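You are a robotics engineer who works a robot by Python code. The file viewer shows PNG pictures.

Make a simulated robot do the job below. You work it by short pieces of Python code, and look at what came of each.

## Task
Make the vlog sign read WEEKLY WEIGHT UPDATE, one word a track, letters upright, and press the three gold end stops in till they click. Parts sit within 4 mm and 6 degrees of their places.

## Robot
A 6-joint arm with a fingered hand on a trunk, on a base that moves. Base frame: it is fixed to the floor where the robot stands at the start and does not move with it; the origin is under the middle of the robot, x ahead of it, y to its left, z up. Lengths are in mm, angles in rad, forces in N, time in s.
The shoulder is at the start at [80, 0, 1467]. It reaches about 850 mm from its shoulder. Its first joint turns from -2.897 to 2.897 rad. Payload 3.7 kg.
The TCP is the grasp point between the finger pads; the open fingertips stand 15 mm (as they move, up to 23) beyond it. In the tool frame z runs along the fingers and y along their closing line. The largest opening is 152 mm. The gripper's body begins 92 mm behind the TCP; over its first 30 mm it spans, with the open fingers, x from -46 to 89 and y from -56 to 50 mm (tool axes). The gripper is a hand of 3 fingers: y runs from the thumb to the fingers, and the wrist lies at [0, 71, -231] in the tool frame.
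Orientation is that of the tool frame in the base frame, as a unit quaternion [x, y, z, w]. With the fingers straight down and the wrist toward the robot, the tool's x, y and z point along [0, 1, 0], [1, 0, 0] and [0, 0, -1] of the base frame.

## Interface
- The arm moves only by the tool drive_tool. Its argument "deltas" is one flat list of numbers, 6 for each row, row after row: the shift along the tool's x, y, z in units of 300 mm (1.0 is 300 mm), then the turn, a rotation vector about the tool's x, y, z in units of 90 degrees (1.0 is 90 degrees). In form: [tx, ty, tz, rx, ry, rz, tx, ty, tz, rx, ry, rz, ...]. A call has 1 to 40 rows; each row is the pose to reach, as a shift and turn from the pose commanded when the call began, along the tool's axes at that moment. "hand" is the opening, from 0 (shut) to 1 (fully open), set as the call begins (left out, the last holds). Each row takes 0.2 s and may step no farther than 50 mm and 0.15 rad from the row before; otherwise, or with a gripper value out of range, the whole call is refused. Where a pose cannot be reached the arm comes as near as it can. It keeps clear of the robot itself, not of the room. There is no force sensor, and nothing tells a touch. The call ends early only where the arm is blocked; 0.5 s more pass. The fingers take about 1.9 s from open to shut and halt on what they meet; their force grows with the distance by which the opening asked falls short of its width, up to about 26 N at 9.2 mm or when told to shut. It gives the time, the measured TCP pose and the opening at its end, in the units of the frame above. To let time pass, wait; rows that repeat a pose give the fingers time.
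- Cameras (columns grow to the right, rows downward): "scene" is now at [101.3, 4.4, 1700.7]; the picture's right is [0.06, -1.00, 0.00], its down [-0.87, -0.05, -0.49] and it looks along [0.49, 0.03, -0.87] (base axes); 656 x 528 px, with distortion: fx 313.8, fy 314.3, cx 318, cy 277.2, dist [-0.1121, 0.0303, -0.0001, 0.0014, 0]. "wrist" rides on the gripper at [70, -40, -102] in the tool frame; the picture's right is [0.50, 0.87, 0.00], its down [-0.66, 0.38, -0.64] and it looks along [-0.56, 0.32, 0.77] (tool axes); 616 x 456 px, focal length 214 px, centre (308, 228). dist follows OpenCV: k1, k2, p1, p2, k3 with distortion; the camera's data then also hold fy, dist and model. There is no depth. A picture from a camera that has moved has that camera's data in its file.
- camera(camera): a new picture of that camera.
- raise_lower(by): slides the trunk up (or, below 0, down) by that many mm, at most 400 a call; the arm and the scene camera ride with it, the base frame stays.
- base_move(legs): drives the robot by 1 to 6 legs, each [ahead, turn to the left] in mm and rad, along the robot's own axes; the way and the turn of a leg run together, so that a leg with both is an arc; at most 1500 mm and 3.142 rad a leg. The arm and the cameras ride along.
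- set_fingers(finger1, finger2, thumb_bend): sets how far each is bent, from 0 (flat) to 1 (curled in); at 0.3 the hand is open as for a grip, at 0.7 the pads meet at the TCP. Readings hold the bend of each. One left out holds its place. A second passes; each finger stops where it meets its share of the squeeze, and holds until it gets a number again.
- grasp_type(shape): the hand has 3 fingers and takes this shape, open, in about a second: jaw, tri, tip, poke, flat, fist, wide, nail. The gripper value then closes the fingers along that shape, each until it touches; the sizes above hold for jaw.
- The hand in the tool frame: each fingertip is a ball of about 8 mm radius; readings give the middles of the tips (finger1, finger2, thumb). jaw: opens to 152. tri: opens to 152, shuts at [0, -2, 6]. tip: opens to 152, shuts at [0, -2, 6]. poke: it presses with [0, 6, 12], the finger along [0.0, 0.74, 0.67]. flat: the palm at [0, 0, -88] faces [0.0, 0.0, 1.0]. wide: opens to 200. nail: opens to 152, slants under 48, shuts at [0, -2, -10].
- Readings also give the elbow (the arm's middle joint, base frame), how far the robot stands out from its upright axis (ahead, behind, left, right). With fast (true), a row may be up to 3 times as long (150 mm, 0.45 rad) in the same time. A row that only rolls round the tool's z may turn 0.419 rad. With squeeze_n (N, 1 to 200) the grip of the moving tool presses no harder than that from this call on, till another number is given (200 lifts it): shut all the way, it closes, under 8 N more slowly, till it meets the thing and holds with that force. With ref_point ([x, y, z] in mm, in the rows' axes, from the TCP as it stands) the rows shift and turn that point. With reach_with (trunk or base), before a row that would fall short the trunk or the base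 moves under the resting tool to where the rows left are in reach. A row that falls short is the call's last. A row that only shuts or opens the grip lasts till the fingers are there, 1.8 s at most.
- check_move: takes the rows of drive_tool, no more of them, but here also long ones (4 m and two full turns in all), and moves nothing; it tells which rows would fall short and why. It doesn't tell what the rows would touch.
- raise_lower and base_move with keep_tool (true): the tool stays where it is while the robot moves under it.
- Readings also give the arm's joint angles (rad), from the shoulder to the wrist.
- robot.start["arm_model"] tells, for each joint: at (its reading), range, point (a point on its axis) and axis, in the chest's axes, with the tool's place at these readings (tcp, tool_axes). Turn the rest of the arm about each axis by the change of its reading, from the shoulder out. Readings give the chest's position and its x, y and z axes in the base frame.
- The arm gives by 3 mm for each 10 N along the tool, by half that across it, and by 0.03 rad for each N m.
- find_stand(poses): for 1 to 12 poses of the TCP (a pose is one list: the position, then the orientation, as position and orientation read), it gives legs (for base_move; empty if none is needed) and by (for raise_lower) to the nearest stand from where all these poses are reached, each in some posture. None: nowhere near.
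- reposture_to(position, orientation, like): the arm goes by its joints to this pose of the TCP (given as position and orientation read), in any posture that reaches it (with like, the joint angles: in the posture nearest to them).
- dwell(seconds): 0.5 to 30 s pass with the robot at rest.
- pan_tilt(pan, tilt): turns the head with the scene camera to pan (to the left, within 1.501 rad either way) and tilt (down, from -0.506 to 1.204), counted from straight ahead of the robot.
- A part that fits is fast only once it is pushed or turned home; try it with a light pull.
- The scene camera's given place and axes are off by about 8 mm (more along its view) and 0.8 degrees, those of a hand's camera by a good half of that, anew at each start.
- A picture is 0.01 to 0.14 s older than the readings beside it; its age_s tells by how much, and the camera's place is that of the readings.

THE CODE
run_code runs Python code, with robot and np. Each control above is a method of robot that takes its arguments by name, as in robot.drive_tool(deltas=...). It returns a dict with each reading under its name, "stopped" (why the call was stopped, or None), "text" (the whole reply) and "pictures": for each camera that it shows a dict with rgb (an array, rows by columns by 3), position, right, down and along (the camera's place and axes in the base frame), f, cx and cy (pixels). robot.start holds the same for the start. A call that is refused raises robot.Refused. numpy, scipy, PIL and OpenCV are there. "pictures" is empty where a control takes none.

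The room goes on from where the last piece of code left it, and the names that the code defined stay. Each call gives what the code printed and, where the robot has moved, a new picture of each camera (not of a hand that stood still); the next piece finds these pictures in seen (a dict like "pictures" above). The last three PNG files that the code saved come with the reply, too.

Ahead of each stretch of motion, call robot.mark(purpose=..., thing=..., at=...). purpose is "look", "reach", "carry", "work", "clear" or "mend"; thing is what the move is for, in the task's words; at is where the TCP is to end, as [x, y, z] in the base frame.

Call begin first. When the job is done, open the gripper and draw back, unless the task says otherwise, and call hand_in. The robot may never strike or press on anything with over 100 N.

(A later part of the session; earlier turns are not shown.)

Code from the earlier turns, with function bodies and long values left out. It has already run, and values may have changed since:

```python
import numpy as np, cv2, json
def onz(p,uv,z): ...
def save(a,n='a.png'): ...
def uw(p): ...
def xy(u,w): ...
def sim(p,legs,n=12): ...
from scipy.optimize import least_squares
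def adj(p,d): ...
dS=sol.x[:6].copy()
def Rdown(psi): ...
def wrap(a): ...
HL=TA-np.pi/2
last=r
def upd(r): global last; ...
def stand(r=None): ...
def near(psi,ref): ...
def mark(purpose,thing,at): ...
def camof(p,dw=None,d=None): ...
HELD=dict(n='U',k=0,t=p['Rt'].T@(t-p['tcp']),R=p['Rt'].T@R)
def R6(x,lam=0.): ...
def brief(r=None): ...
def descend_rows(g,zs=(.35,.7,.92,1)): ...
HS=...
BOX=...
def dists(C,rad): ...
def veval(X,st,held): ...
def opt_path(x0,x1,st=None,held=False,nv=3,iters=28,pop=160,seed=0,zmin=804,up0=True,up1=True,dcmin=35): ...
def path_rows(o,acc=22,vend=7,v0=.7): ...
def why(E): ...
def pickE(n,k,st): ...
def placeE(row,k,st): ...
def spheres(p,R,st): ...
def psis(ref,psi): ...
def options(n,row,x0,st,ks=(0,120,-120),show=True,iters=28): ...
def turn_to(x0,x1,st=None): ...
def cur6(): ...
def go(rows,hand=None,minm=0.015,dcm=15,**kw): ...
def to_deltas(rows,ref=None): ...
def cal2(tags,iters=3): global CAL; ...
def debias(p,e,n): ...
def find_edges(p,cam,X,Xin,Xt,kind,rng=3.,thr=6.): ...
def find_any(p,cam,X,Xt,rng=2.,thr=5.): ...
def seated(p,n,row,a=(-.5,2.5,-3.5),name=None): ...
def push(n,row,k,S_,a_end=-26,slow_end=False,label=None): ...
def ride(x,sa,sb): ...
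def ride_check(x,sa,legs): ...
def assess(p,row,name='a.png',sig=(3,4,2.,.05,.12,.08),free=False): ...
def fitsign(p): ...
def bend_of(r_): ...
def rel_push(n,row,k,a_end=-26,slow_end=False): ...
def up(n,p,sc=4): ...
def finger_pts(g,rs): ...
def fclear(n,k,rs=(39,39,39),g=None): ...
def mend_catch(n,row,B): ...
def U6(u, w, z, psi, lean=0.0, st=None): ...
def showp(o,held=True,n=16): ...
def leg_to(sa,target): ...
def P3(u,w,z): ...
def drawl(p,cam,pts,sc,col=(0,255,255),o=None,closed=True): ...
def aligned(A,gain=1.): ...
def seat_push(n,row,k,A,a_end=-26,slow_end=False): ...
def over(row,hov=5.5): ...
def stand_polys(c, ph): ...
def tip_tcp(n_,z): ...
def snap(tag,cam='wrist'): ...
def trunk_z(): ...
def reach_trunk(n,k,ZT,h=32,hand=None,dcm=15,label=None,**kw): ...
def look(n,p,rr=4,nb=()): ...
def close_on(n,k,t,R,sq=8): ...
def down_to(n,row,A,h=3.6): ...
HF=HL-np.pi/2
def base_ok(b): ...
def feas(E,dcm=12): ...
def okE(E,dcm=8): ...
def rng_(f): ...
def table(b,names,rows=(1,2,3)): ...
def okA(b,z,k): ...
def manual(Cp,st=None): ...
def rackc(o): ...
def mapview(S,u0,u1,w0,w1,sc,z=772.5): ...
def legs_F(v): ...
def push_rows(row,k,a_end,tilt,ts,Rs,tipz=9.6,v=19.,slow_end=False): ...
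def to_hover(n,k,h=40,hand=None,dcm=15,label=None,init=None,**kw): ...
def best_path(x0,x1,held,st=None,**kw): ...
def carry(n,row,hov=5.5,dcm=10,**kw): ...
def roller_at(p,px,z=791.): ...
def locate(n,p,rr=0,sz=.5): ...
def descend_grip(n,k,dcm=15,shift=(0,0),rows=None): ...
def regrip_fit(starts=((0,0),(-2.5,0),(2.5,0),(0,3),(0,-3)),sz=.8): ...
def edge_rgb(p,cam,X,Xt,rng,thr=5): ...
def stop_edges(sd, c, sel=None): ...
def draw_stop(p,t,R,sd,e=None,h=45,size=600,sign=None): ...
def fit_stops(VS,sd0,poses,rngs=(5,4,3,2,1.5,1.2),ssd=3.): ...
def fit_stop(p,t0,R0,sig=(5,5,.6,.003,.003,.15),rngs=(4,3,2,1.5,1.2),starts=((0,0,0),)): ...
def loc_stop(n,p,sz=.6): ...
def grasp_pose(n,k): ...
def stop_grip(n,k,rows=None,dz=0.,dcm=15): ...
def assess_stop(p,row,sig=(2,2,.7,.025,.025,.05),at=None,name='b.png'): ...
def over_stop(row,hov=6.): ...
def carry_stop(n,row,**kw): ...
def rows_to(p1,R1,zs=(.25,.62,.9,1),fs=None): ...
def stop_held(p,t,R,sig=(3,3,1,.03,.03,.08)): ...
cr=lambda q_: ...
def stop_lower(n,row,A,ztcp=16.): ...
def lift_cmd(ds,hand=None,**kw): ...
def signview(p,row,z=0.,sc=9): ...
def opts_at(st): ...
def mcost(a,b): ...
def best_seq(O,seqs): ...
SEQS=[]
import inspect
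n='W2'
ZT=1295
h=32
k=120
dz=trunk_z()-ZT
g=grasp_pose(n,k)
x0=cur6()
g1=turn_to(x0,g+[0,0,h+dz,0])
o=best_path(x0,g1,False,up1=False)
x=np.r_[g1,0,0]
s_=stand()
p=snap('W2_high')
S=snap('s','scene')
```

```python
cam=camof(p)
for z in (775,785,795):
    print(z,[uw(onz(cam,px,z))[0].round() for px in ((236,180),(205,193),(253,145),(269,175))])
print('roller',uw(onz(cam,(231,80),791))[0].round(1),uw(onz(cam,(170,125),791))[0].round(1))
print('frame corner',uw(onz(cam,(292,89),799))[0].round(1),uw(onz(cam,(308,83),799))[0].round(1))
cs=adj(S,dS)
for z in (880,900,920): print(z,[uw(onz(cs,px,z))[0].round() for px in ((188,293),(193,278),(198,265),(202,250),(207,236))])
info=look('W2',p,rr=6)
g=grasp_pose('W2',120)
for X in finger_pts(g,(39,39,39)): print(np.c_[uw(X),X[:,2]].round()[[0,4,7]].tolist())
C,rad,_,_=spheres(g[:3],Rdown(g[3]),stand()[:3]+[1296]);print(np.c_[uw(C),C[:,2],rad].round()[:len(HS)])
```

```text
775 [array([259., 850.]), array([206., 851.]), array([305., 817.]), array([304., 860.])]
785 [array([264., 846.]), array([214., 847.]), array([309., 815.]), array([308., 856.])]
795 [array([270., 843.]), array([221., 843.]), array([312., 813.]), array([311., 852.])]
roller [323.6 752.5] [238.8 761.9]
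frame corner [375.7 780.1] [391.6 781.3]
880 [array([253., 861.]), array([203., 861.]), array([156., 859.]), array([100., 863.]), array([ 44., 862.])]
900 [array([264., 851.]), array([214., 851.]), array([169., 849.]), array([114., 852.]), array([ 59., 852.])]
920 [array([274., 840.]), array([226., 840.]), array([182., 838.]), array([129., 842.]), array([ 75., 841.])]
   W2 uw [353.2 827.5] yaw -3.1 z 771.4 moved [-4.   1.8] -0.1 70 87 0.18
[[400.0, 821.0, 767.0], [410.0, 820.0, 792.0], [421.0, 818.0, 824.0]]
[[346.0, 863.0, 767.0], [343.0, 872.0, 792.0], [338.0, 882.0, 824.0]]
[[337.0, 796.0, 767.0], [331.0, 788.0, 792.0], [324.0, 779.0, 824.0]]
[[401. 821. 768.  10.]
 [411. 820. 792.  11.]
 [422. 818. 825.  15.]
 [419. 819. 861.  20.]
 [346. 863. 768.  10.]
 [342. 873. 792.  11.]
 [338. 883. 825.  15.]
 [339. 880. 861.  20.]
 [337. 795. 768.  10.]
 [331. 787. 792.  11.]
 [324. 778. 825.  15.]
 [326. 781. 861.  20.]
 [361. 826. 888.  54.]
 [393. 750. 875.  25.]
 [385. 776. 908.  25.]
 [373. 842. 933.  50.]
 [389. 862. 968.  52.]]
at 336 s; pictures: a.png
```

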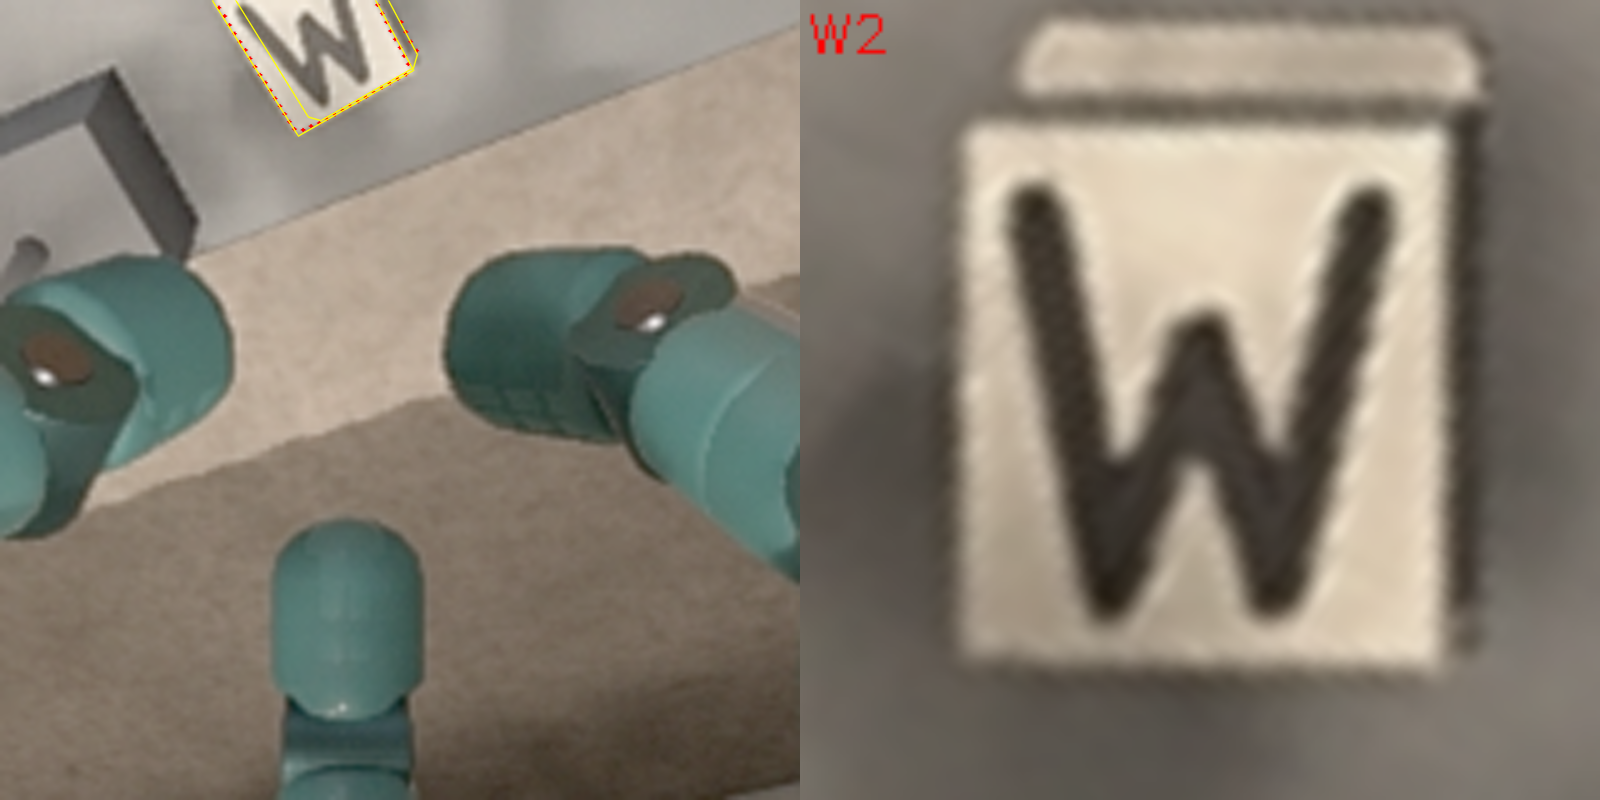

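```python
roller_at(p,(231,80));roller_at(p,(170,125))
print(fclear('W2',120))
upd(robot.raise_lower(by=-float(trunk_z()-1295)));brief();assert not last['stopped']
p=snap('W2_hover');info=look('W2',p,rr=4);print(fclear('W2',120));E=pickE('W2',120,stand());print(E['D'],E['mq'],E['dc'])
```

```text
roller [324. 757.] -> [323.6 752.5]
roller [239. 766.] -> [238.8 761.9]
[(np.float64(29.6), 'frame'), (np.float64(26.6), 'rack'), (np.float64(8.5), 'roller323,752')]
t 337.8  uwz [366.9 827.7] 806.3 psi 117.2 tilt 0.5 tips [[19.6, 12.0, 5.9], [-21.0, 12.3, 6.0], [-0.9, -23.1, 6.1]] chest [1115.6, -188.7, 1294.3]
   W2 uw [354.4 827.5] yaw -3.5 z 772.1 moved [ 1.2 -0.2] -0.4 53 77 0.17
[(np.float64(30.0), 'frame'), (np.float64(27.4), 'rack'), (np.float64(8.7), 'roller323,752')]
[597.22238337 579.67040221] [0.35430287 0.1997887 ] [22.34041348 23.51121616]
at 338 s; pictures: scene, wrist, a.png
```

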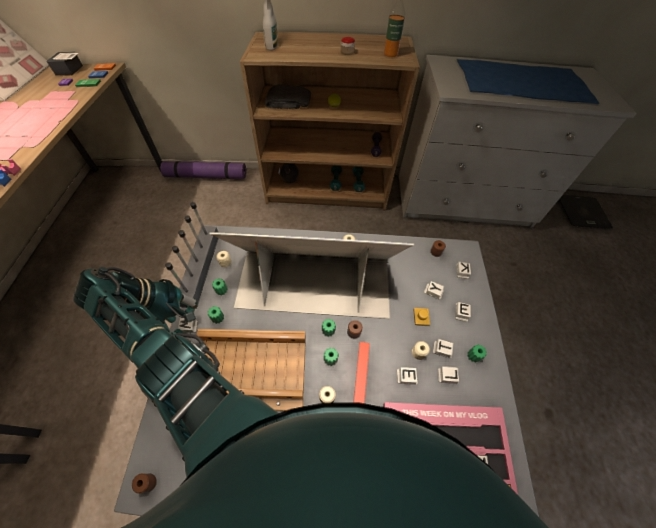

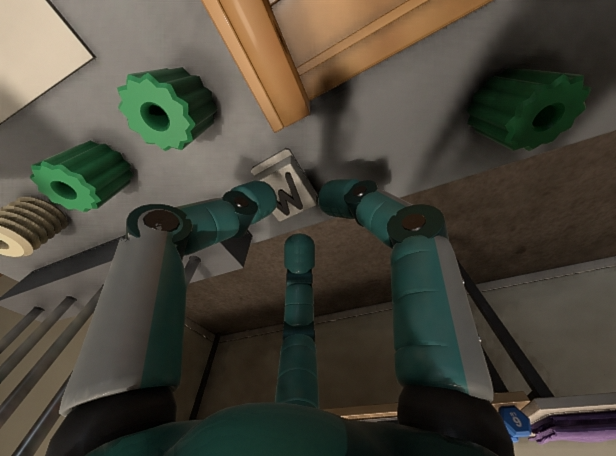

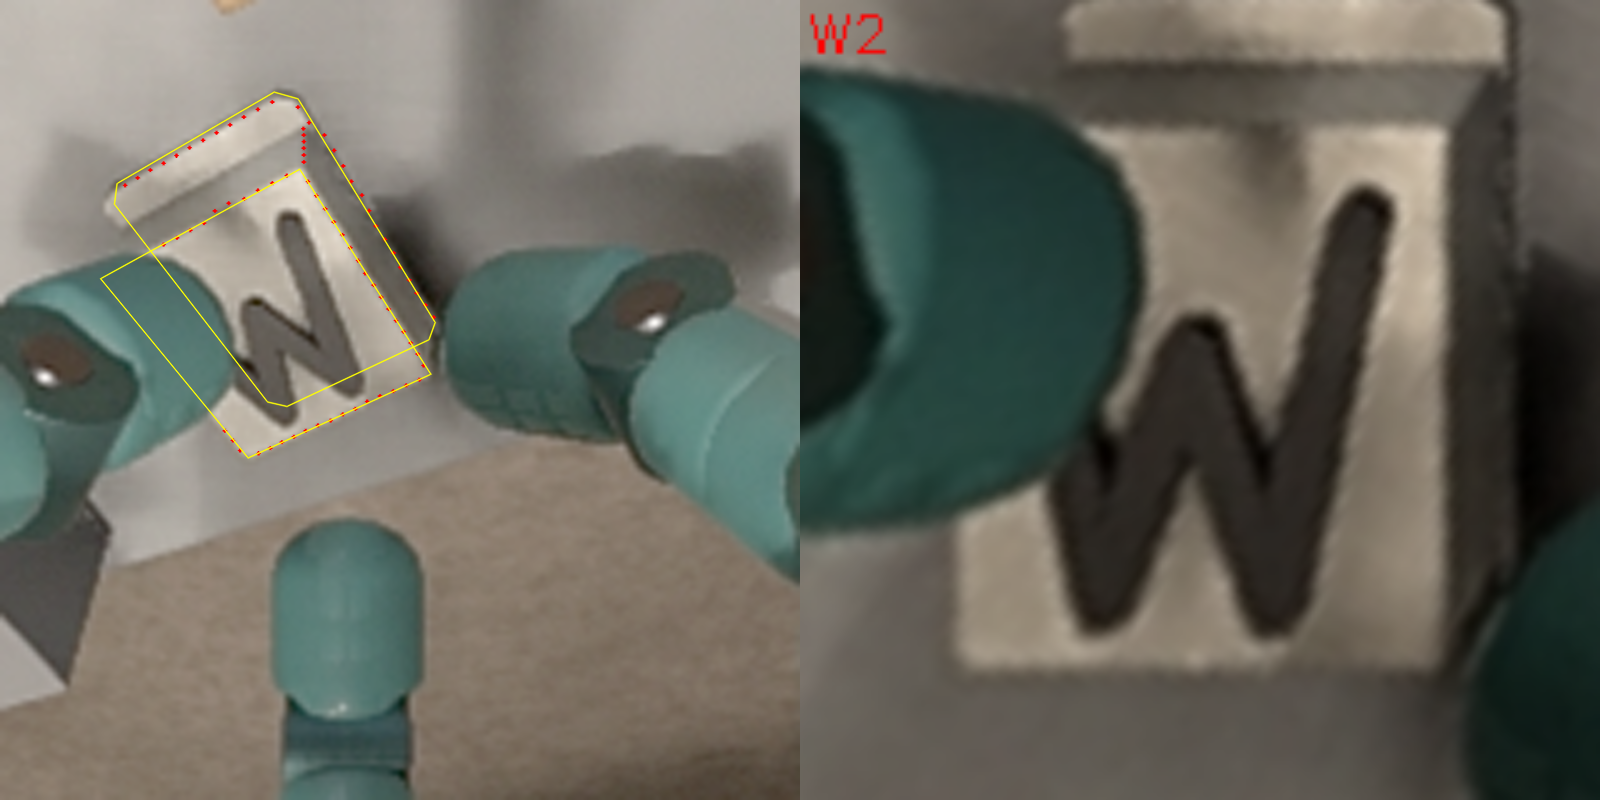

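```python
g=grasp_pose('W2',120)
go(descend_rows(g,(.1,.38,.7,.92,1)),hand=.40)
descend_grip('W2',120,rows=False);print(HELD['ok'],last['fingertips'])
```

```text
rows 5 D 597 mq 0.22 dq 0.08 card 20 | t 339.2  uwz [361.6 828.6] 771.5 psi 116.7 tilt 0.4 tips [[32.4, 19.2, 6.4], [-34.3, 19.3, 5.5], [-0.1, -38.6, 5.6]] chest [1115.5, -188.7, 1294.3]
   miss [-1.1 -1.9 -1.5] [-0.28 -0.3   0.2 ]
   W2 uw [353.5 828.9] yaw -3.7 z 772.7 moved [-1.2 -1.2] -0.2 77 87 0.09
   in hand: ahead 8.1 side -0.7 z -1.2 letter 79
t 340.7  uwz [361.7 828.5] 771.7 psi 116.7 tilt 0.3 tips [[14.6, 8.7, 3.5], [-25.6, 15.2, 7.1], [0.3, -28.3, 6.2]] chest [1115.5, -188.7, 1294.3]
t 341.7  uwz [361.7 828.5] 771.8 psi 116.7 tilt 0.4 tips [[15.0, 9.3, 6.3], [-27.2, 15.6, 5.8], [-0.8, -27.1, 5.5]] chest [1115.5, -188.6, 1294.3]
held [-7.31 -1.72 -0.79] ahead 7.2 moved [ 1.1 -2.9 -0.1] [-0.1 -0.4 -0.7] {'n': 138, 'inl': 129, 'of': 173, 'med': 0.1} r [17.6 31.4 27.1] rc 14.9
True [[15.0, 9.3, 6.3], [-27.2, 15.6, 5.8], [-0.8, -27.1, 5.5]]
at 342 s; pictures: scene, wrist, a.png
```

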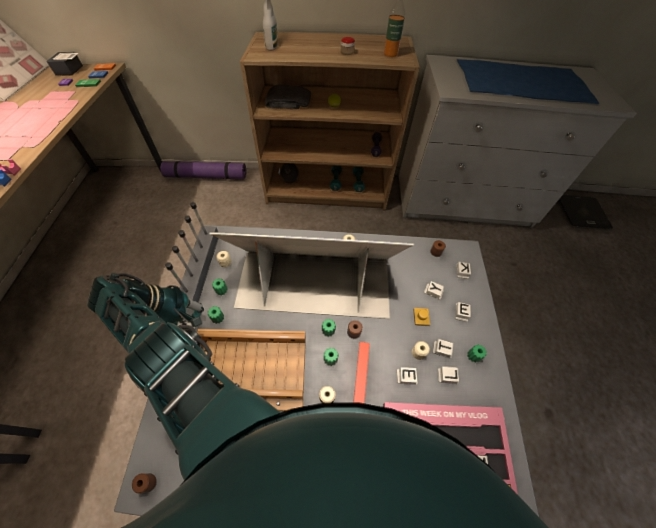

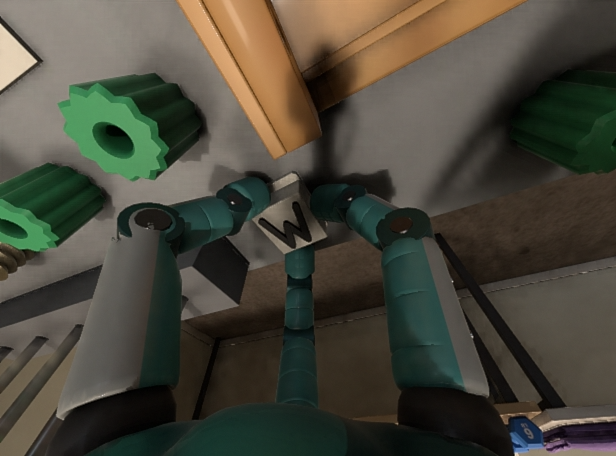

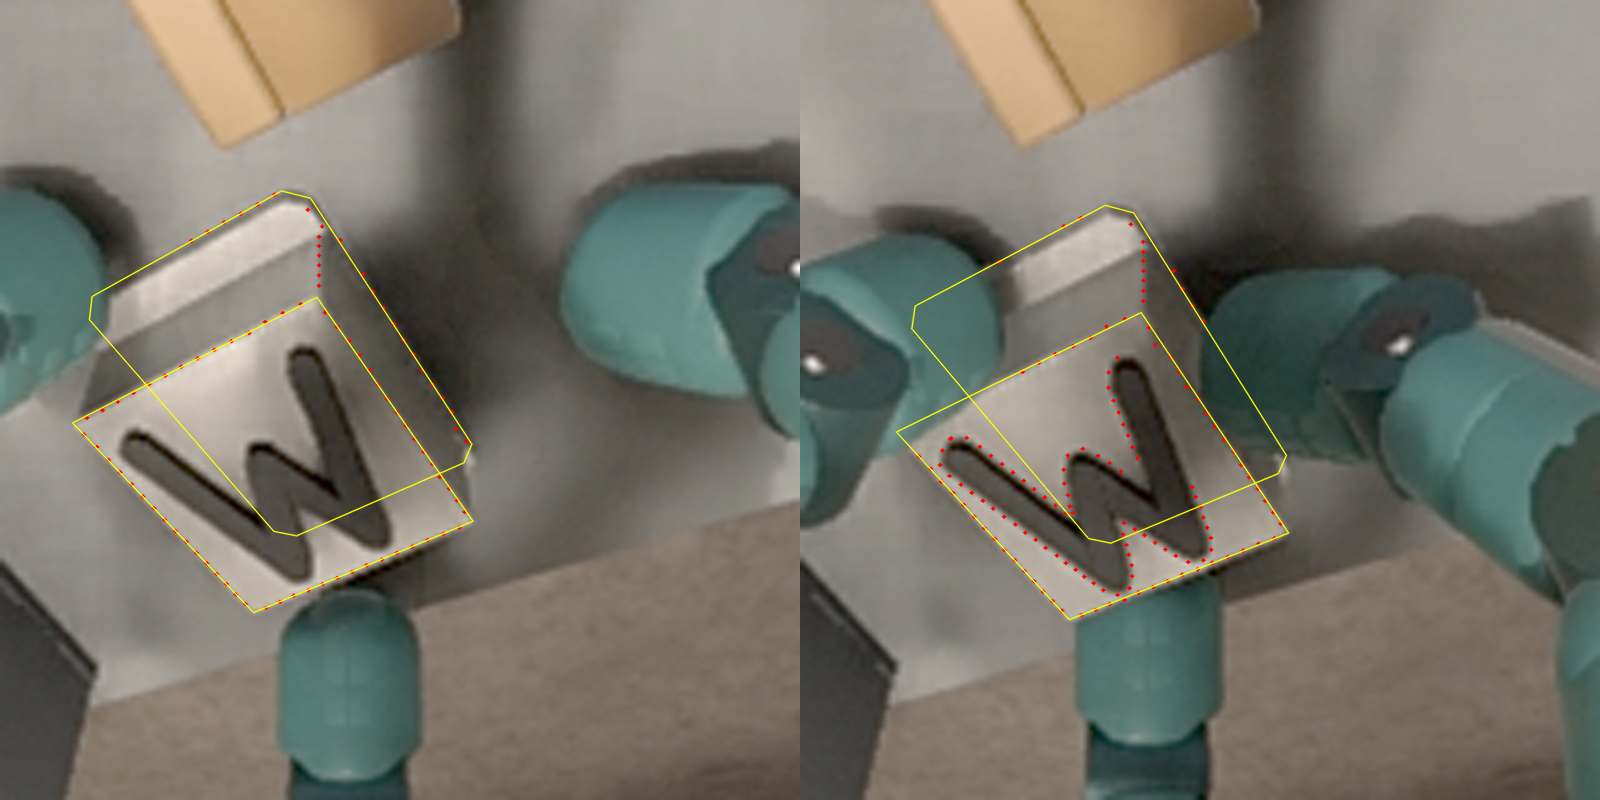

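```python
print(SEQS)
def stl(u,w,dh,zt): return [*xy(u,w),HL+dh,zt+1.]
for cand in [(370,-160,0,1476),(370,-140,0,1476),(370,-180,0,1476),(350,-160,0,1476),(390,-160,0,1476),(370,-100,.4,1476),(370,-120,.2,1476),(390,-120,.2,1476),(390,-100,0,1450),(390,-60,0,1420),(390,-40,0,1376)]:
    st=stl(*cand);O=opts_at(st);c,h=best_seq(O,SEQS);print(cand,np.round(base_ok(np.array(st[:3]))),round(c),[(x[0],x[1]) for x in h])
```

```text
[[('T1', 2), ('E1', 1), ('E2', 1), ('K', 1), ('L', 1), ('Y', 1), ('st1', 1), ('st2', 2)], [('T1', 2), ('E1', 1), ('E2', 1), ('K', 1), ('L', 1), ('Y', 1), ('st2', 2), ('st1', 1)], [('E1', 1), ('T1', 2), ('E2', 1), ('K', 1), ('L', 1), ('Y', 1), ('st1', 1), ('st2', 2)], [('E1', 1), ('T1', 2), ('E2', 1), ('K', 1), ('L', 1), ('Y', 1), ('st2', 2), ('st1', 1)], [('E1', 1), ('E2', 1), ('T1', 2), ('K', 1), ('L', 1), ('Y', 1), ('st1', 1), ('st2', 2)], [('E1', 1), ('E2', 1), ('T1', 2), ('K', 1), ('L', 1), ('Y', 1), ('st2', 2), ('st1', 1)], [('E1', 1), ('E2', 1), ('K', 1), ('T1', 2), ('L', 1), ('Y', 1), ('st1', 1), ('st2', 2)], [('E1', 1), ('E2', 1), ('K', 1), ('T1', 2), ('L', 1), ('Y', 1), ('st2', 2), ('st1', 1)], [('T1', 2), ('E2', 1), ('E1', 1), ('K', 1), ('L', 1), ('Y', 1), ('st1', 1), ('st2', 2)], [('T1', 2), ('E2', 1), ('E1', 1), ('K', 1), ('L', 1), ('Y', 1), ('st2', 2), ('st1', 1)], [('E2', 1), ('T1', 2), ('E1', 1), ('K', 1), ('L', 1), ('Y', 1), ('st1', 1), ('st2', 2)], [('E2', 1), ('T1', 2), ('E1', 1), ('K', 1), ('L', 1), ('Y', 1), ('st2', 2), ('st1', 1)], [('E2', 1), ('E1', 1), ('T1', 2), ('K', 1), ('L', 1), ('Y', 1), ('st1', 1), ('st2', 2)], [('E2', 1), ('E1', 1), ('T1', 2), ('K', 1), ('L', 1), ('Y', 1), ('st2', 2), ('st1', 1)], [('E2', 1), ('E1', 1), ('K', 1), ('T1', 2), ('L', 1), ('Y', 1), ('st1', 1), ('st2', 2)], [('E2', 1), ('E1', 1), ('K', 1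), ('T1', 2), ('L', 1), ('Y', 1), ('st2', 2), ('st1', 1)]]
(370, -160, 0, 1476) [387. 220.] 322 [('T1', 0), ('E1', 0), ('E2', -120), ('K', 0), ('L', 0), ('Y', 0), ('st1', -120), ('st2', 'X')]
(370, -140, 0, 1476) [377. 200.] 389 [('T1', 0), ('E1', 0), ('E2', 'X'), ('K', 120), ('L', 0), ('Y', 0), ('st2', 'X'), ('st1', 120)]
(370, -180, 0, 1476) [397. 240.] 321 [('T1', 0), ('E1', 0), ('E2', -120), ('K', 0), ('L', 0), ('Y', 0), ('st1', -120), ('st2', 'X')]
(350, -160, 0, 1476) [370. 220.] 388 [('T1', 0), ('E2', 'X'), ('E1', 0), ('K', 120), ('L', 0), ('Y', 0), ('st1', 120), ('st2', 'X')]
(390, -160, 0, 1476) [401. 220.] 402 [('T1', 0), ('E1', 0), ('E2', 'X'), ('K', 0), ('L', 0), ('Y', 0), ('st1', 120), ('st2', 'X')]
(370, -100, 0.4, 1476) [359. 114.] 329 [('T1', 0), ('E1', 0), ('E2', 0), ('K', 0), ('L', 0), ('Y', 0), ('st1', 120), ('st2', 'X')]
(370, -120, 0.2, 1476) [368. 158.] 389 [('T1', 0), ('E2', 'X'), ('E1', 0), ('K', 120), ('L', 0), ('Y', 0), ('st1', 120), ('st2', 'X')]
(390, -120, 0.2, 1476) [382. 158.] 329 [('T1', 0), ('E1', 0), ('E2', 0), ('K', 0), ('L', 0), ('Y', 0), ('st1', 120), ('st2', 'X')]
(390, -100, 0, 1450) [374. 160.] 566 [('T1', 'X'), ('E1', 0), ('E2', 'X'), ('K', 0), ('L', 0), ('Y', 0), ('st1', 'X'), ('st2', 'X')]
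(390, -60, 0, 1420) [361. 120.] 666 [('T1', 'X'), ('E1', 0), ('E2', 'X'), ('K', -120), ('L', 'X'), ('Y', 0), ('st1', -120), ('st2', 'X')]
(390, -40, 0, 1376) [356. 100.] 772 [('T1', 'X'), ('E1', 'X'), ('E2', 'X'), ('K', -120), ('L', 'X'), ('Y', 'X'), ('st2', 0), ('st1', -120)]
at 342 s; pictures: none, as the robot has not moved
```

```python
import time,itertools
t0=time.time();res={}
SQ=[s for s in SEQS if s[-1][0]=='st2' and s[0][0]=='T1']
for u in range(310,471,20):
    for w in range(-280,-79,20):
        for dh in (-.4,-.2,0,.2,.4,.6):
            st=stl(u,w,dh,1476);dl,dt=base_ok(np.array(st[:3]))
            if dl<340 or dt<60: continue
            O=opts_at(st);res[(u,w,dh)]=best_seq(O,SQ)
    if time.time()-t0>200: break
print(time.time()-t0)
for dh in (-.4,-.2,0,.2,.4,.6):
    print('dh',dh,list(range(-280,-79,20)))
    for u in range(310,471,20): print(u,' '.join('%4d'%res[(u,w,dh)][0] if (u,w,dh) in res else '   -' for w in range(-280,-79,20)))
```

```text
5.670366287231445
dh -0.4 [-280, -260, -240, -220, -200, -180, -160, -140, -120, -100, -80]
310  794  794  721  721  915  776    -    -    -    -    -
330  794  794  721  721  472  547  492  474    -    -    -
350  793  794  525  474  481  547  493  401  402  397    -
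370  842  524  525  400  408  343  387  402  402  398  403
390  679  524  505  474  346  348  314  388  403  398  403
410  679  561  487  338  340  348  322  322  388  389  329
430  698  535  489  370  340  348  322  323  321    -    -
450  631  552  422  370  339  347  320    -    -    -    -
470  678  580  462  369  352  399    -    -    -    -    -
dh -0.2 [-280, -260, -240, -220, -200, -180, -160, -140, -120, -100, -80]
310  794  721  721  721  546  565    -    -    -    -    -
330  794  794  721  469  404  547  493  401    -    -    -
350  793  524  525  475  404  314  388  402  402  398    -
370  680  524  505  400  347  321  388  388  403  384  329
390  680  504  488  339  347  321  322  388  388  380  390
410  698  495  423  339  340  321  322  323  403  314  400
430  631  495  423  351  340  326  327  328  328    -    -
450  678  478  368  351  399  400  326    -    -    -    -
470  678  580  478  449  428  399    -    -    -    -    -
dh 0 [-280, -260, -240, -220, -200, -180, -160, -140, -120, -100, -80]
310  794  794  721  469  404  547    -    -    -    -    -
330  793  524  525  468  404  387  401  402    -    -    -
350  680  525  505  400  347  314  388  402  403  384    -
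370  680  504  505  339  347  321  322  388  388  380  390
390  680  495  488  339  340  400  401  402  403  314  400
410  597  495  423  351  400  326  327  328  328  329  490
430  678  478  368  428  399  325  327  327  328    -    -
450  632  528  478  427  428  399  326    -    -    -    -
470  632  580  478  561  545  546    -    -    -    -    -
dh 0.2 [-280, -260, -240, -220, -200, -180, -160, -140, -120, -100, -80]
310  793  794  525  475  404  547    -    -    -    -    -
330  680  524  505  400  408  314  388  402    -    -    -
350  680  524  505  366  347  321  322  388  403  403    -
370  680  514  488  339  340  400  401  402  388  314  409
390  597  495  423  351  400  350  401  328  328  329  490
410  678  478  423  428  399  400  327  327  328  394  475
430  678  528  408  427  429  399  326  327  328    -    -
450  632  580  478  561  545  546  547    -    -    -    -
470  631  632  551  561  561  546    -    -    -    -    -
dh 0.4 [-280, -260, -240, -220, -200, -180, -160, -140, -120, -100, -80]
310  842  524  505  400  408  343    -    -    -    -    -
330  679  524  505  474  340  348  315  388    -    -    -
350  679  561  487  338  340  474  401  402  388  389    -
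370  698  535  423  370  400  423  401  402  328  329  475
390  678  552  422  370  399  400  326  327  328  328  475
410  678  580  462  427  428  399  326  327  328  394  457
430  678  633  512  513  545  546  325  326  327    -    -
450  685  632  605  561  561  545  547    -    -    -    -
470  685  632  633  560  561  844    -    -    -    -    -
dh 0.6 [-280, -260, -240, -220, -200, -180, -160, -140, -120, -100, -80]
310  842  680  505  474  366  341    -    -    -    -    -
330  697  680  505  488  339  341  351  402    -    -    -
350  698  600  496  369  339  423  351  352  353  374    -
370  677  551  422  369  429  400  326  327  328  369  442
390  678  632  462  369  428  399  326  327  327  368  442
410  678  632  529  478  427  429  325  326  327  368  491
430  684  632  580  478  561  545  546  845  511    -    -
450  684  632  633  478  561  561  845    -    -    -    -
470  684  631  633  551  560  871    -    -    -    -    -
at 342 s; pictures: none, as the robot has not moved
```

```python
for cand in [(420,-135,.1),(420,-140,0),(400,-135,.4),(420,-135,.25),(430,-150,-.2)]:
    st=stl(*cand,1476);O=opts_at(st);c,h=best_seq(O,SQ);print(cand,np.round(base_ok(np.array(st[:3]))),round(c),[x[:2] for x in h])
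    for adv in (0,30,60):
        b=sim(st[:3],[[adv,0]])[-1]
        out=[]
        for zt in (1476,1450,1425,1400,1375,1350,1325,1300,1275):
            O=opts_at([*b,zt+1.]);out.append((zt,[(k[1],int(k[2]>0)) for k in O if k[0]=='st2'],[k[1] for k in O if k[0]==2]))
        print('   adv',adv,np.round(base_ok(b)),[o_ for o_ in out if o_[1]][:3],'| place',[(o_[0],o_[2]) for o_ in out if o_[2]][-3:])
```

```text
(420, -135, 0.1) [362. 184.] 328 [('T1', 0), ('E1', 0), ('E2', 0), ('K', 0), ('L', 0), ('Y', 0), ('st1', 120), ('st2', 'X')]
   adv 0 [362. 184.] [(1350, [(-120, 0), (0, 1)], []), (1325, [(-120, 0), (0, 1)], []), (1300, [(-120, 0), (0, 1)], [])] | place [(1476, [0, 120]), (1450, [0, 120])]
   adv 30 [346. 154.] [(1400, [(-120, 0)], []), (1375, [(-120, 0), (0, 1)], []), (1350, [(-120, 0), (0, 1)], [])] | place [(1476, [0, 120]), (1450, [0, 120])]
   adv 60 [332. 125.] [(1425, [(-120, 0)], [0, -120]), (1400, [(-120, 0), (0, 1)], [-120]), (1375, [(-120, 0), (0, 1)], [])] | place [(1450, [0, -120]), (1425, [0, -120]), (1400, [-120])]
(420, -140, 0) [365. 200.] 328 [('T1', 0), ('E1', 0), ('E2', 0), ('K', 0), ('L', 0), ('Y', 0), ('st1', 120), ('st2', 'X')]
   adv 0 [365. 200.] [(1350, [(-120, 0)], []), (1325, [(-120, 0), (0, 1)], []), (1300, [(-120, 0), (0, 1)], [])] | place [(1476, [0, 120]), (1450, [0, 120])]
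   adv 30 [351. 170.] [(1375, [(-120, 0), (0, 1)], []), (1350, [(-120, 0), (0, 1)], []), (1325, [(-120, 0), (0, 1)], [])] | place [(1476, [0, 120]), (1450, [0, 120]), (1425, [0])]
   adv 60 [339. 140.] [(1400, [(-120, 0), (0, 1)], [-120]), (1375, [(-120, 0), (0, 1)], [-120]), (1350, [(-120, 0), (0, 1)], [-120])] | place [(1375, [-120]), (1350, [-120]), (1325, [-120])]
(400, -135, 0.4) [380. 149.] 328 [('T1', 0), ('E1', 0), ('E2', 0), ('K', 0), ('L', 0), ('Y', 0), ('st1', 120), ('st2', 'X')]
   adv 0 [380. 149.] [(1350, [(-120, 0), (0, 1)], []), (1325, [(-120, 0), (0, 1)], []), (1300, [(-120, 0), (0, 1)], [])] | place [(1476, [0, 120]), (1450, [0, 120]), (1425, [120])]
   adv 30 [357. 122.] [(1400, [(-120, 0)], []), (1375, [(-120, 0), (0, 1)], []), (1350, [(-120, 0), (0, 1)], [])] | place [(1476, [0, 120]), (1450, [0, 120])]
   adv 60 [336.  94.] [(1425, [(-120, 0)], []), (1400, [(-120, 0), (0, 1)], []), (1375, [(-120, 0), (0, 1)], [])] | place [(1476, [0, 120]), (1450, [0])]
(420, -135, 0.25) [362. 167.] 328 [('T1', 0), ('E1', 0), ('E2', 0), ('K', 0), ('L', 0), ('Y', 0), ('st1', 120), ('st2', 'X')]
   adv 0 [362. 167.] [(1350, [(-120, 0), (0, 1)], []), (1325, [(-120, 0), (0, 1)], []), (1300, [(-120, 0), (0, 1)], [])] | place [(1476, [0, 120]), (1450, [0, 120]), (1425, [120])]
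   adv 30 [342. 138.] [(1400, [(-120, 0), (0, 1)], []), (1375, [(-120, 0), (0, 1)], []), (1350, [(-120, 0), (0, 1)], [])] | place [(1476, [0, 120]), (1450, [0, 120])]
   adv 60 [324. 109.] [(1425, [(-120, 0), (0, 1)], [0]), (1400, [(-120, 0), (0, 1)], []), (1375, [(-120, 0), (0, 1)], [])] | place [(1476, [0, 120]), (1450, [0]), (1425, [0])]
(430, -150, -0.2) [361. 188.] 328 [('T1', 0), ('E1', 0), ('E2', 0), ('K', 0), ('L', 0), ('Y', 0), ('st1', 120), ('st2', 'X')]
   adv 0 [361. 188.] [(1325, [(-120, 0), (0, 1)], []), (1300, [(-120, 0), (0, 1)], []), (1275, [(-120, 0), (0, 1)], [])] | place [(1476, [0, 120]), (1450, [0, 120]), (1425, [120])]
   adv 30 [352. 159.] [(1350, [(-120, 0), (0, 1)], []), (1325, [(-120, 0), (0, 1)], []), (1300, [(-120, 0), (0, 1)], [])] | place [(1476, [0, 120]), (1450, [0, 120]), (1425, [0])]
   adv 60 [345. 129.] [(1375, [(-120, 0), (0, 1)], [-120]), (1350, [(-120, 0), (0, 1)], [-120]), (1325, [(-120, 0), (0, 1)], [])] | place [(1400, [-120]), (1375, [-120]), (1350, [-120])]
at 342 s; pictures: none, as the robot has not moved
```

```python
TGT=stl(420,-135,.15,1476);sa=stand();sa_hi=sa[:3]+[TGT[3]]
gw=over(1);print('over',uw(gw),gw[2],np.degrees(gw[3]))
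xt=np.r_[gw+[0,0,50,0],0,0];xF=ride(xt,TGT,sa_hi);print('travel pose at F',uw(xF),xF[2],np.degrees(xF[3]))
E=veval(np.array([xt]),TGT,True);print(E['q'],E['D'],E['col'])
legsxy=np.array([xy(39,40),xy(737,40),xy(39,842),xy(737,842)])
print('now',uw(np.array(sa[:2])),sa[2]-HF,base_ok(np.array(sa[:3])))
def evalroute(v,n=3):
    legs=v.reshape(-1,2)*[1,1/300];o=sim(sa[:3],legs,14);b=np.array([base_ok(a) for a in o])
    err=np.r_[o[-1,:2]-TGT[:2],300*wrap(o[-1,2]-TGT[2])]
    s=np.arange(len(o));need=np.minimum(375,base_ok(np.array(sa[:3]))[0]+0*s);need=np.where(s>len(o)-5,358,np.where(s<6,need-3,375))
    pen=np.maximum(need-b[:,0],0).sum()+np.maximum(np.where(s<8,min(60,base_ok(np.array(sa[:3]))[1]-2),90)-b[:,1],0).sum()
    L=np.hypot(legs[:,0],legs[:,1]*280).sum()
    return L+4*pen+20*np.linalg.norm(err),legs,err,pen,L
from scipy.optimize import minimize
outs=[]
for x0_ in ([-380,-.9,500,-.4,900,3.0],[-330,0,200,-1.57,600,1.57,600,1.7],[-400,-1.2,900,1.2,500,1.7],[-330,-.3,-50,-1.0,900,1.3,500,1.7],[-700,1.57,-600,1.2,0,-1.0],[-300,0,-500,1.57,-700,1.2,100,-1.1]):
    v=np.array(x0_,float).reshape(-1,2)*[1,300];v=v.ravel()
    for it in range(2): v=minimize(lambda v:evalroute(v)[0],v,method='Nelder-Mead',options=dict(maxfev=1500,adaptive=True,initial_simplex=np.vstack([v,v+np.eye(len(v))*(80 if it==0 else 30)]))).x
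    c,legs,err,pen,L=evalroute(v);outs.append((c,legs));print(round(c),legs.round(2).tolist(),err.round(1),round(pen,1),round(L))
```

```text
over [566.71745967  72.16030589] 798.6270616907334 200.51769478570725
travel pose at F [543.39852001 558.77879365] 848.6270616907334 460.82909695063
[[-0.98337754 -0.22522248  1.70998559 -0.5926651  -1.8648393  -1.04680662]] [452.58823148] [58.68924053]
now [772.29564742 449.01764217] 6.264087375055894 (np.float64(394.5642106111428), np.float64(50.279544844777206))
3371 [[-672.84, 0.2], [632.66, -2.22], [1438.74, 3.77]] [-0.8 -0.3 -0.9] 0.0 3347
2781 [[-461.12, 0.07], [165.85, -1.83], [876.86, 1.32], [559.6, 2.19]] [-0. -0.  0.] 0.0 2781
10627 [[-568.87, -0.54], [1305.24, 0.91], [-770.66, 1.37]] [-0. -0.  0.] 1961.8 2780
10628 [[-585.81, -0.8], [-72.82, 0.03], [1375.88, 1.18], [-754.71, 1.34]] [-1.9  1.1  0.4] 1906.3 2957
2623 [[-1287.67, 3.28], [-547.9, -0.68], [394.92, -0.86]] [ 0.  0. -0.] 0.0 2623
3039 [[-216.11, 0.21], [-702.32, 2.18], [-1157.09, 1.14], [457.6, -1.79]] [-0.  0.  0.] 1.2 3034
at 342 s; pictures: none, as the robot has not moved
```

```python
mark("carry","letter W",gw)
upd(robot.raise_lower(by=float(1476-trunk_z())));brief();assert not last['stopped']
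o2=regrip_fit();save(o2,'a.png')
sa=stand();TGT[3]=sa[3];gw=over(1);xt=np.r_[gw+[0,0,58,0],0,0];xF=ride(xt,TGT,sa);x0=cur6();xF[3]=near(xF[3],x0[3])
o=manual([x0,(x0+xF)/2+[0,0,12,0,0,0],xF]);showp(o,True,8)
legs=outs[1][1];ride_check(xF,sa,legs.tolist())
```

```text
t 344.7  uwz [360.7 827.9] 951.8 psi 116.7 tilt 0.4 tips [[15.0, 9.3, 6.3], [-27.2, 15.6, 5.8], [-0.8, -27.1, 5.5]] chest [1115.4, -188.4, 1476.5]
held [-7.01 -1.71 -0.98] [ 0.2  0.7 -0.2] {'n': 145, 'inl': 123, 'of': 173, 'med': 0.11}
[361. 828.] 952 psi 117 tilt 0 [-1.    0.83  0.54 -0.65 -1.62 -1.19] D 600 dc 68 col 146 elz 1271 r 524
[387. 789.] 941 psi 114 tilt 0 [-1.    0.59  0.96 -0.65 -1.79 -1.27] D 568 dc 87 col 134 elz 1212 r 480
[413. 751.] 929 psi 112 tilt 0 [-1.    0.42  1.2  -0.66 -1.87 -1.29] D 539 dc 112 col 124 elz 1180 r 436
[439. 713.] 917 psi 110 tilt 0 [-1.    0.28  1.38 -0.66 -1.93 -1.28] D 512 dc 115 col 115 elz 1158 r 392
[465. 674.] 903 psi 108 tilt 0 [-1.    0.15  1.52 -0.66 -1.95 -1.25] D 488 dc 101 col 105 elz 1144 r 348
[491. 636.] 889 psi 106 tilt 0 [-0.99  0.02  1.63 -0.64 -1.95 -1.2 ] D 469 dc 87 col 96 elz 1136 r 304
[517. 597.] 873 psi 103 tilt 0 [-0.99 -0.11  1.7  -0.62 -1.93 -1.14] D 455 dc 71 col 81 elz 1133 r 260
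[543. 559.] 856 psi 101 tilt 0 [-0.98 -0.23  1.75 -0.6  -1.89 -1.07] D 445 dc 54 col 58 elz 1136 r 216
ride: obstacle/leg/column clearance [ 66.  73. 131.] end base [ 419. -135.] 6.433 hand [566.  72.]
at 345 s; pictures: scene, wrist, a.png
```

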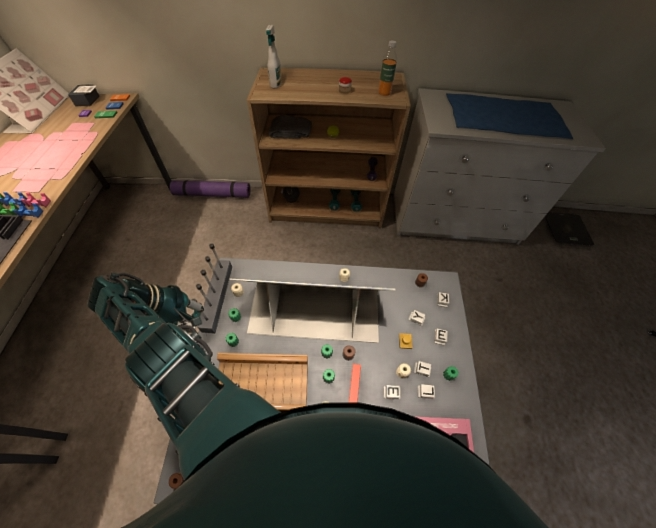

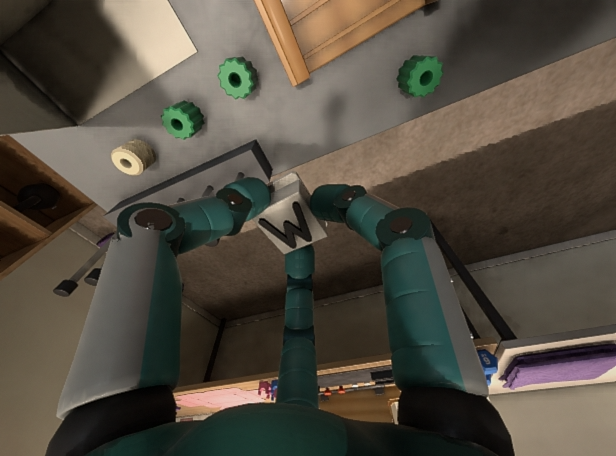

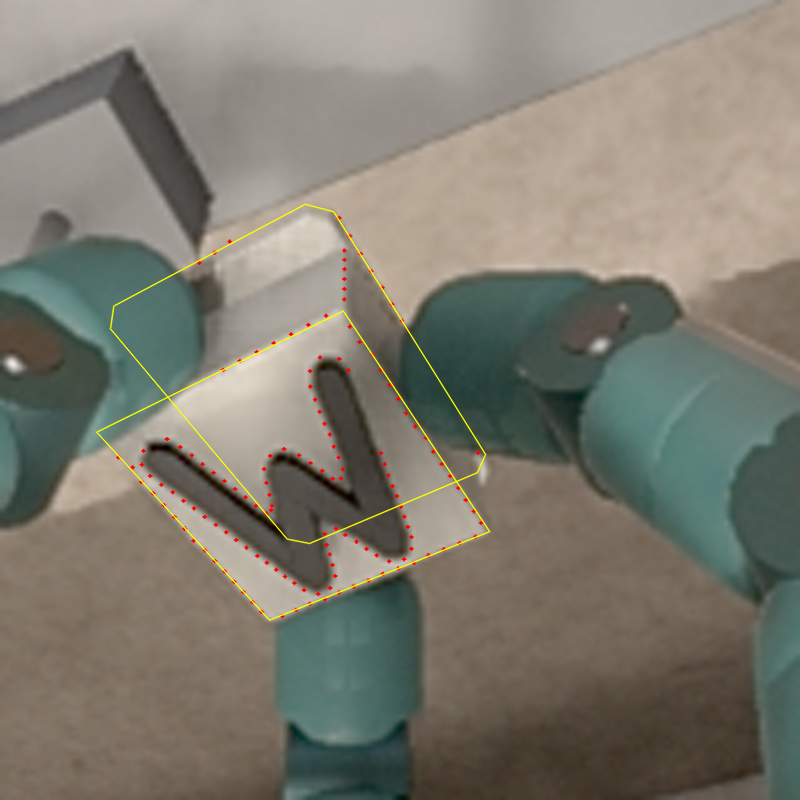

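```python
go(path_rows(o),dcm=15)
L=[[float(a),float(b)] for a,b in outs[1][1]];print(L)
print([np.round(uw(sim(sa[:3],L[:i+1])[-1])) for i in range(4)])
upd(robot.base_move(legs=L[:3]));brief();print(last['stopped'],uw(np.array(stand()[:2])),wrap(stand()[2]-HL),wrap(sim(sa[:3],L[:3])[-1][2]-HL))
```

```text
rows 10 D 596 mq 0.05 dq 0.26 card 54 | t 347.0  uwz [544.  559.5] 857.5 psi 100.8 tilt 0.3 tips [[15.0, 9.3, 6.3], [-27.2, 15.6, 5.8], [-0.8, -27.1, 5.5]] chest [1115.6, -188.3, 1476.5]
   miss [ 0.9 -1.   1.1] [ 0.09  0.24 -0.24]
[[-461.11669308887144, 0.0657667295949774], [165.84948682898857, -1.8295949968400806], [876.8642594401094, 1.317389585962918], [559.5966549006705, 2.1863329476543365]]
[array([1233.,  442.]), array([1140.,  333.]), array([ 788., -403.]), array([ 420., -135.])]
t 358.9  uwz [ 539.9 -402.3] 857.3 psi 75.1 tilt 0.1 tips [[15.1, 7.9, 5.5], [-27.2, 15.6, 5.8], [-0.8, -27.1, 5.5]] chest [1295.2, 645.0, 1475.1]
None [ 794.09947637 -403.45267582] -2.0386869676127253 -2.036332940200774
at 359 s; pictures: scene, wrist
```

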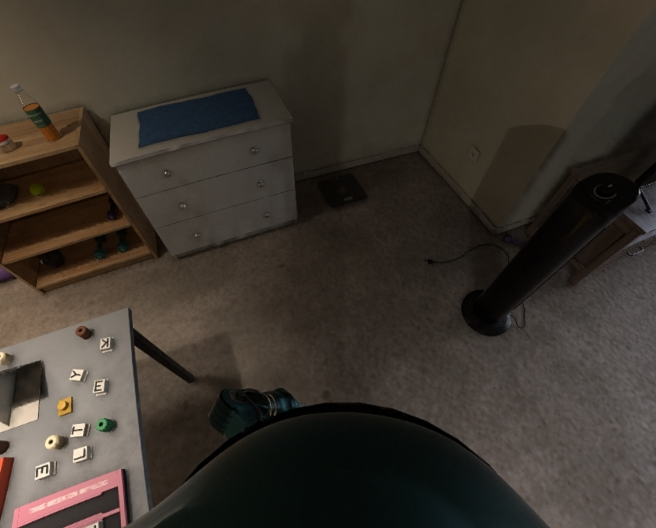

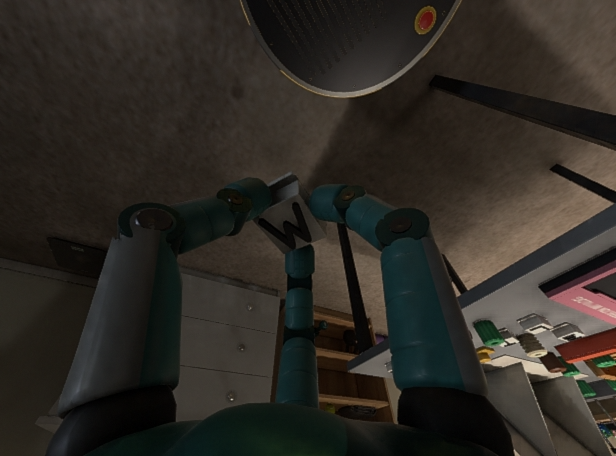

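```python
s_=stand()
f=lambda v:np.r_[sim(s_[:3],[v],30)[-1][:2]-TGT[:2],30*wrap(sim(s_[:3],[v],30)[-1][2]-TGT[2])]
r=least_squares(f,L[3]);print(r.x,r.fun);ride_check(cur6(),s_,[r.x.tolist()])
upd(robot.base_move(legs=[[float(v) for v in r.x]]));brief();print(last['stopped'],uw(np.array(stand()[:2])),wrap(stand()[2]-HL));STAND='L3'
p=snap('W2_over');A=assess(p,1,name='b.png')
O=opts_at(stand());print(best_seq(O,SQ))
```

```text
[566.03555496   2.1807927 ] [ 0.01302595 -0.02797637 -0.23682811]
ride: obstacle/leg/column clearance [306.  72. 213.] end base [ 419. -135.] 6.425 hand [566.  73.]
t 364.8  uwz [564.3  73.8] 857.1 psi -160.0 tilt 0.2 tips [[14.3, 8.0, 6.2], [-27.2, 15.6, 5.8], [-0.8, -27.1, 5.5]] chest [873.7, 450.5, 1476.0]
None [ 416.04033932 -134.0760085 ] 0.13903394936158797
  sign shift [-0.29 -2.63  0.85] [-0.13  0.05  0.18] 186 0.09 | in tool [-8.04 -1.6  -0.65] {'n': 115, 'inl': 93, 'of': 173, 'med': 0.11}
  tile bottom rel window (a,b,z) [ 0.08  5.17 63.15] rot [ 0.4  0.3 -0.9]
(np.float64(328.2669330444779), [('T1', 0, 0), ('E1', 0, 0), ('E2', 0, 0), ('K', 0, 0), ('L', 0, 0), ('Y', 0, 0), ('st1', 120, 0), ('st2', 'X')])
at 365 s; pictures: scene, wrist, b.png
```

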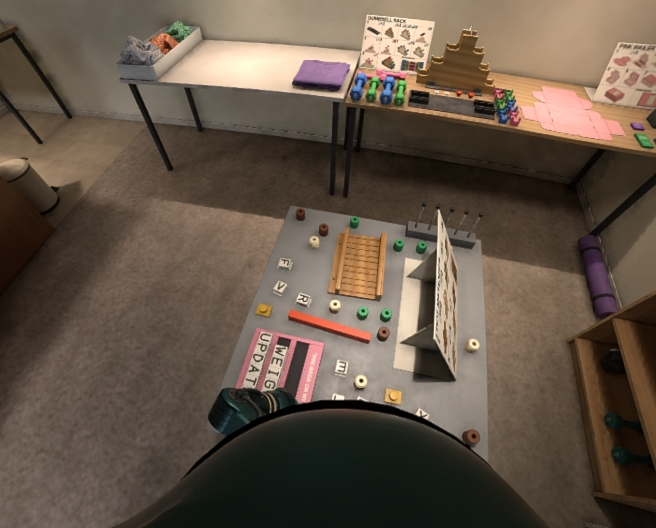

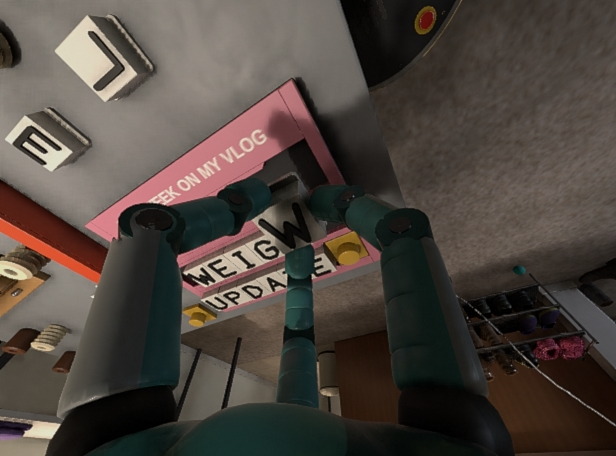

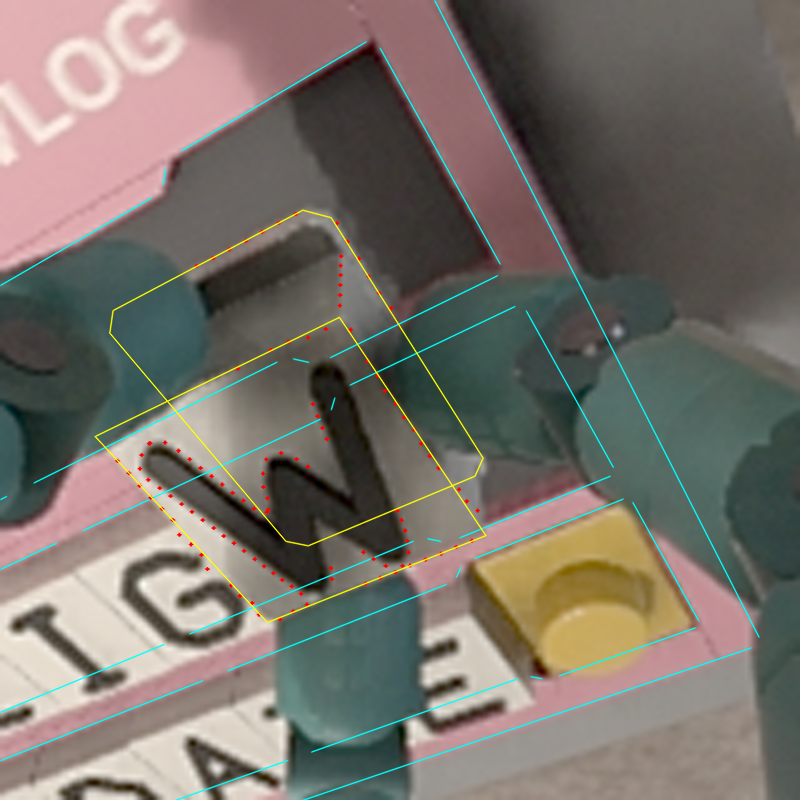

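```python
A=down_to('W2',1,A);save(A['o'],'b.png')
```

```text
rows 4 D 499 mq 0.16 dq 0.12 card 324 | t 365.9  uwz [566.4  71. ] 797.1 psi -159.4 tilt 0.3 tips [[14.3, 8.0, 6.2], [-27.2, 15.6, 5.8], [-0.8, -27.1, 5.5]] chest [873.5, 450.6, 1476.0]
   miss [-2.1  1.4 -0.5] [ 0.04  0.25 -0.19]
  sign shift [-0.17  0.01  0.24] [0.05 0.07 0.08] 155 0.08 | in tool [-8.25 -1.48 -0.44] {'n': 120, 'inl': 108, 'of': 173, 'med': 0.12}
  tile bottom rel window (a,b,z) [2.61 0.44 3.35] rot [ 0.8  0.4 -0.2]
at 366 s; pictures: scene, wrist, b.png
```

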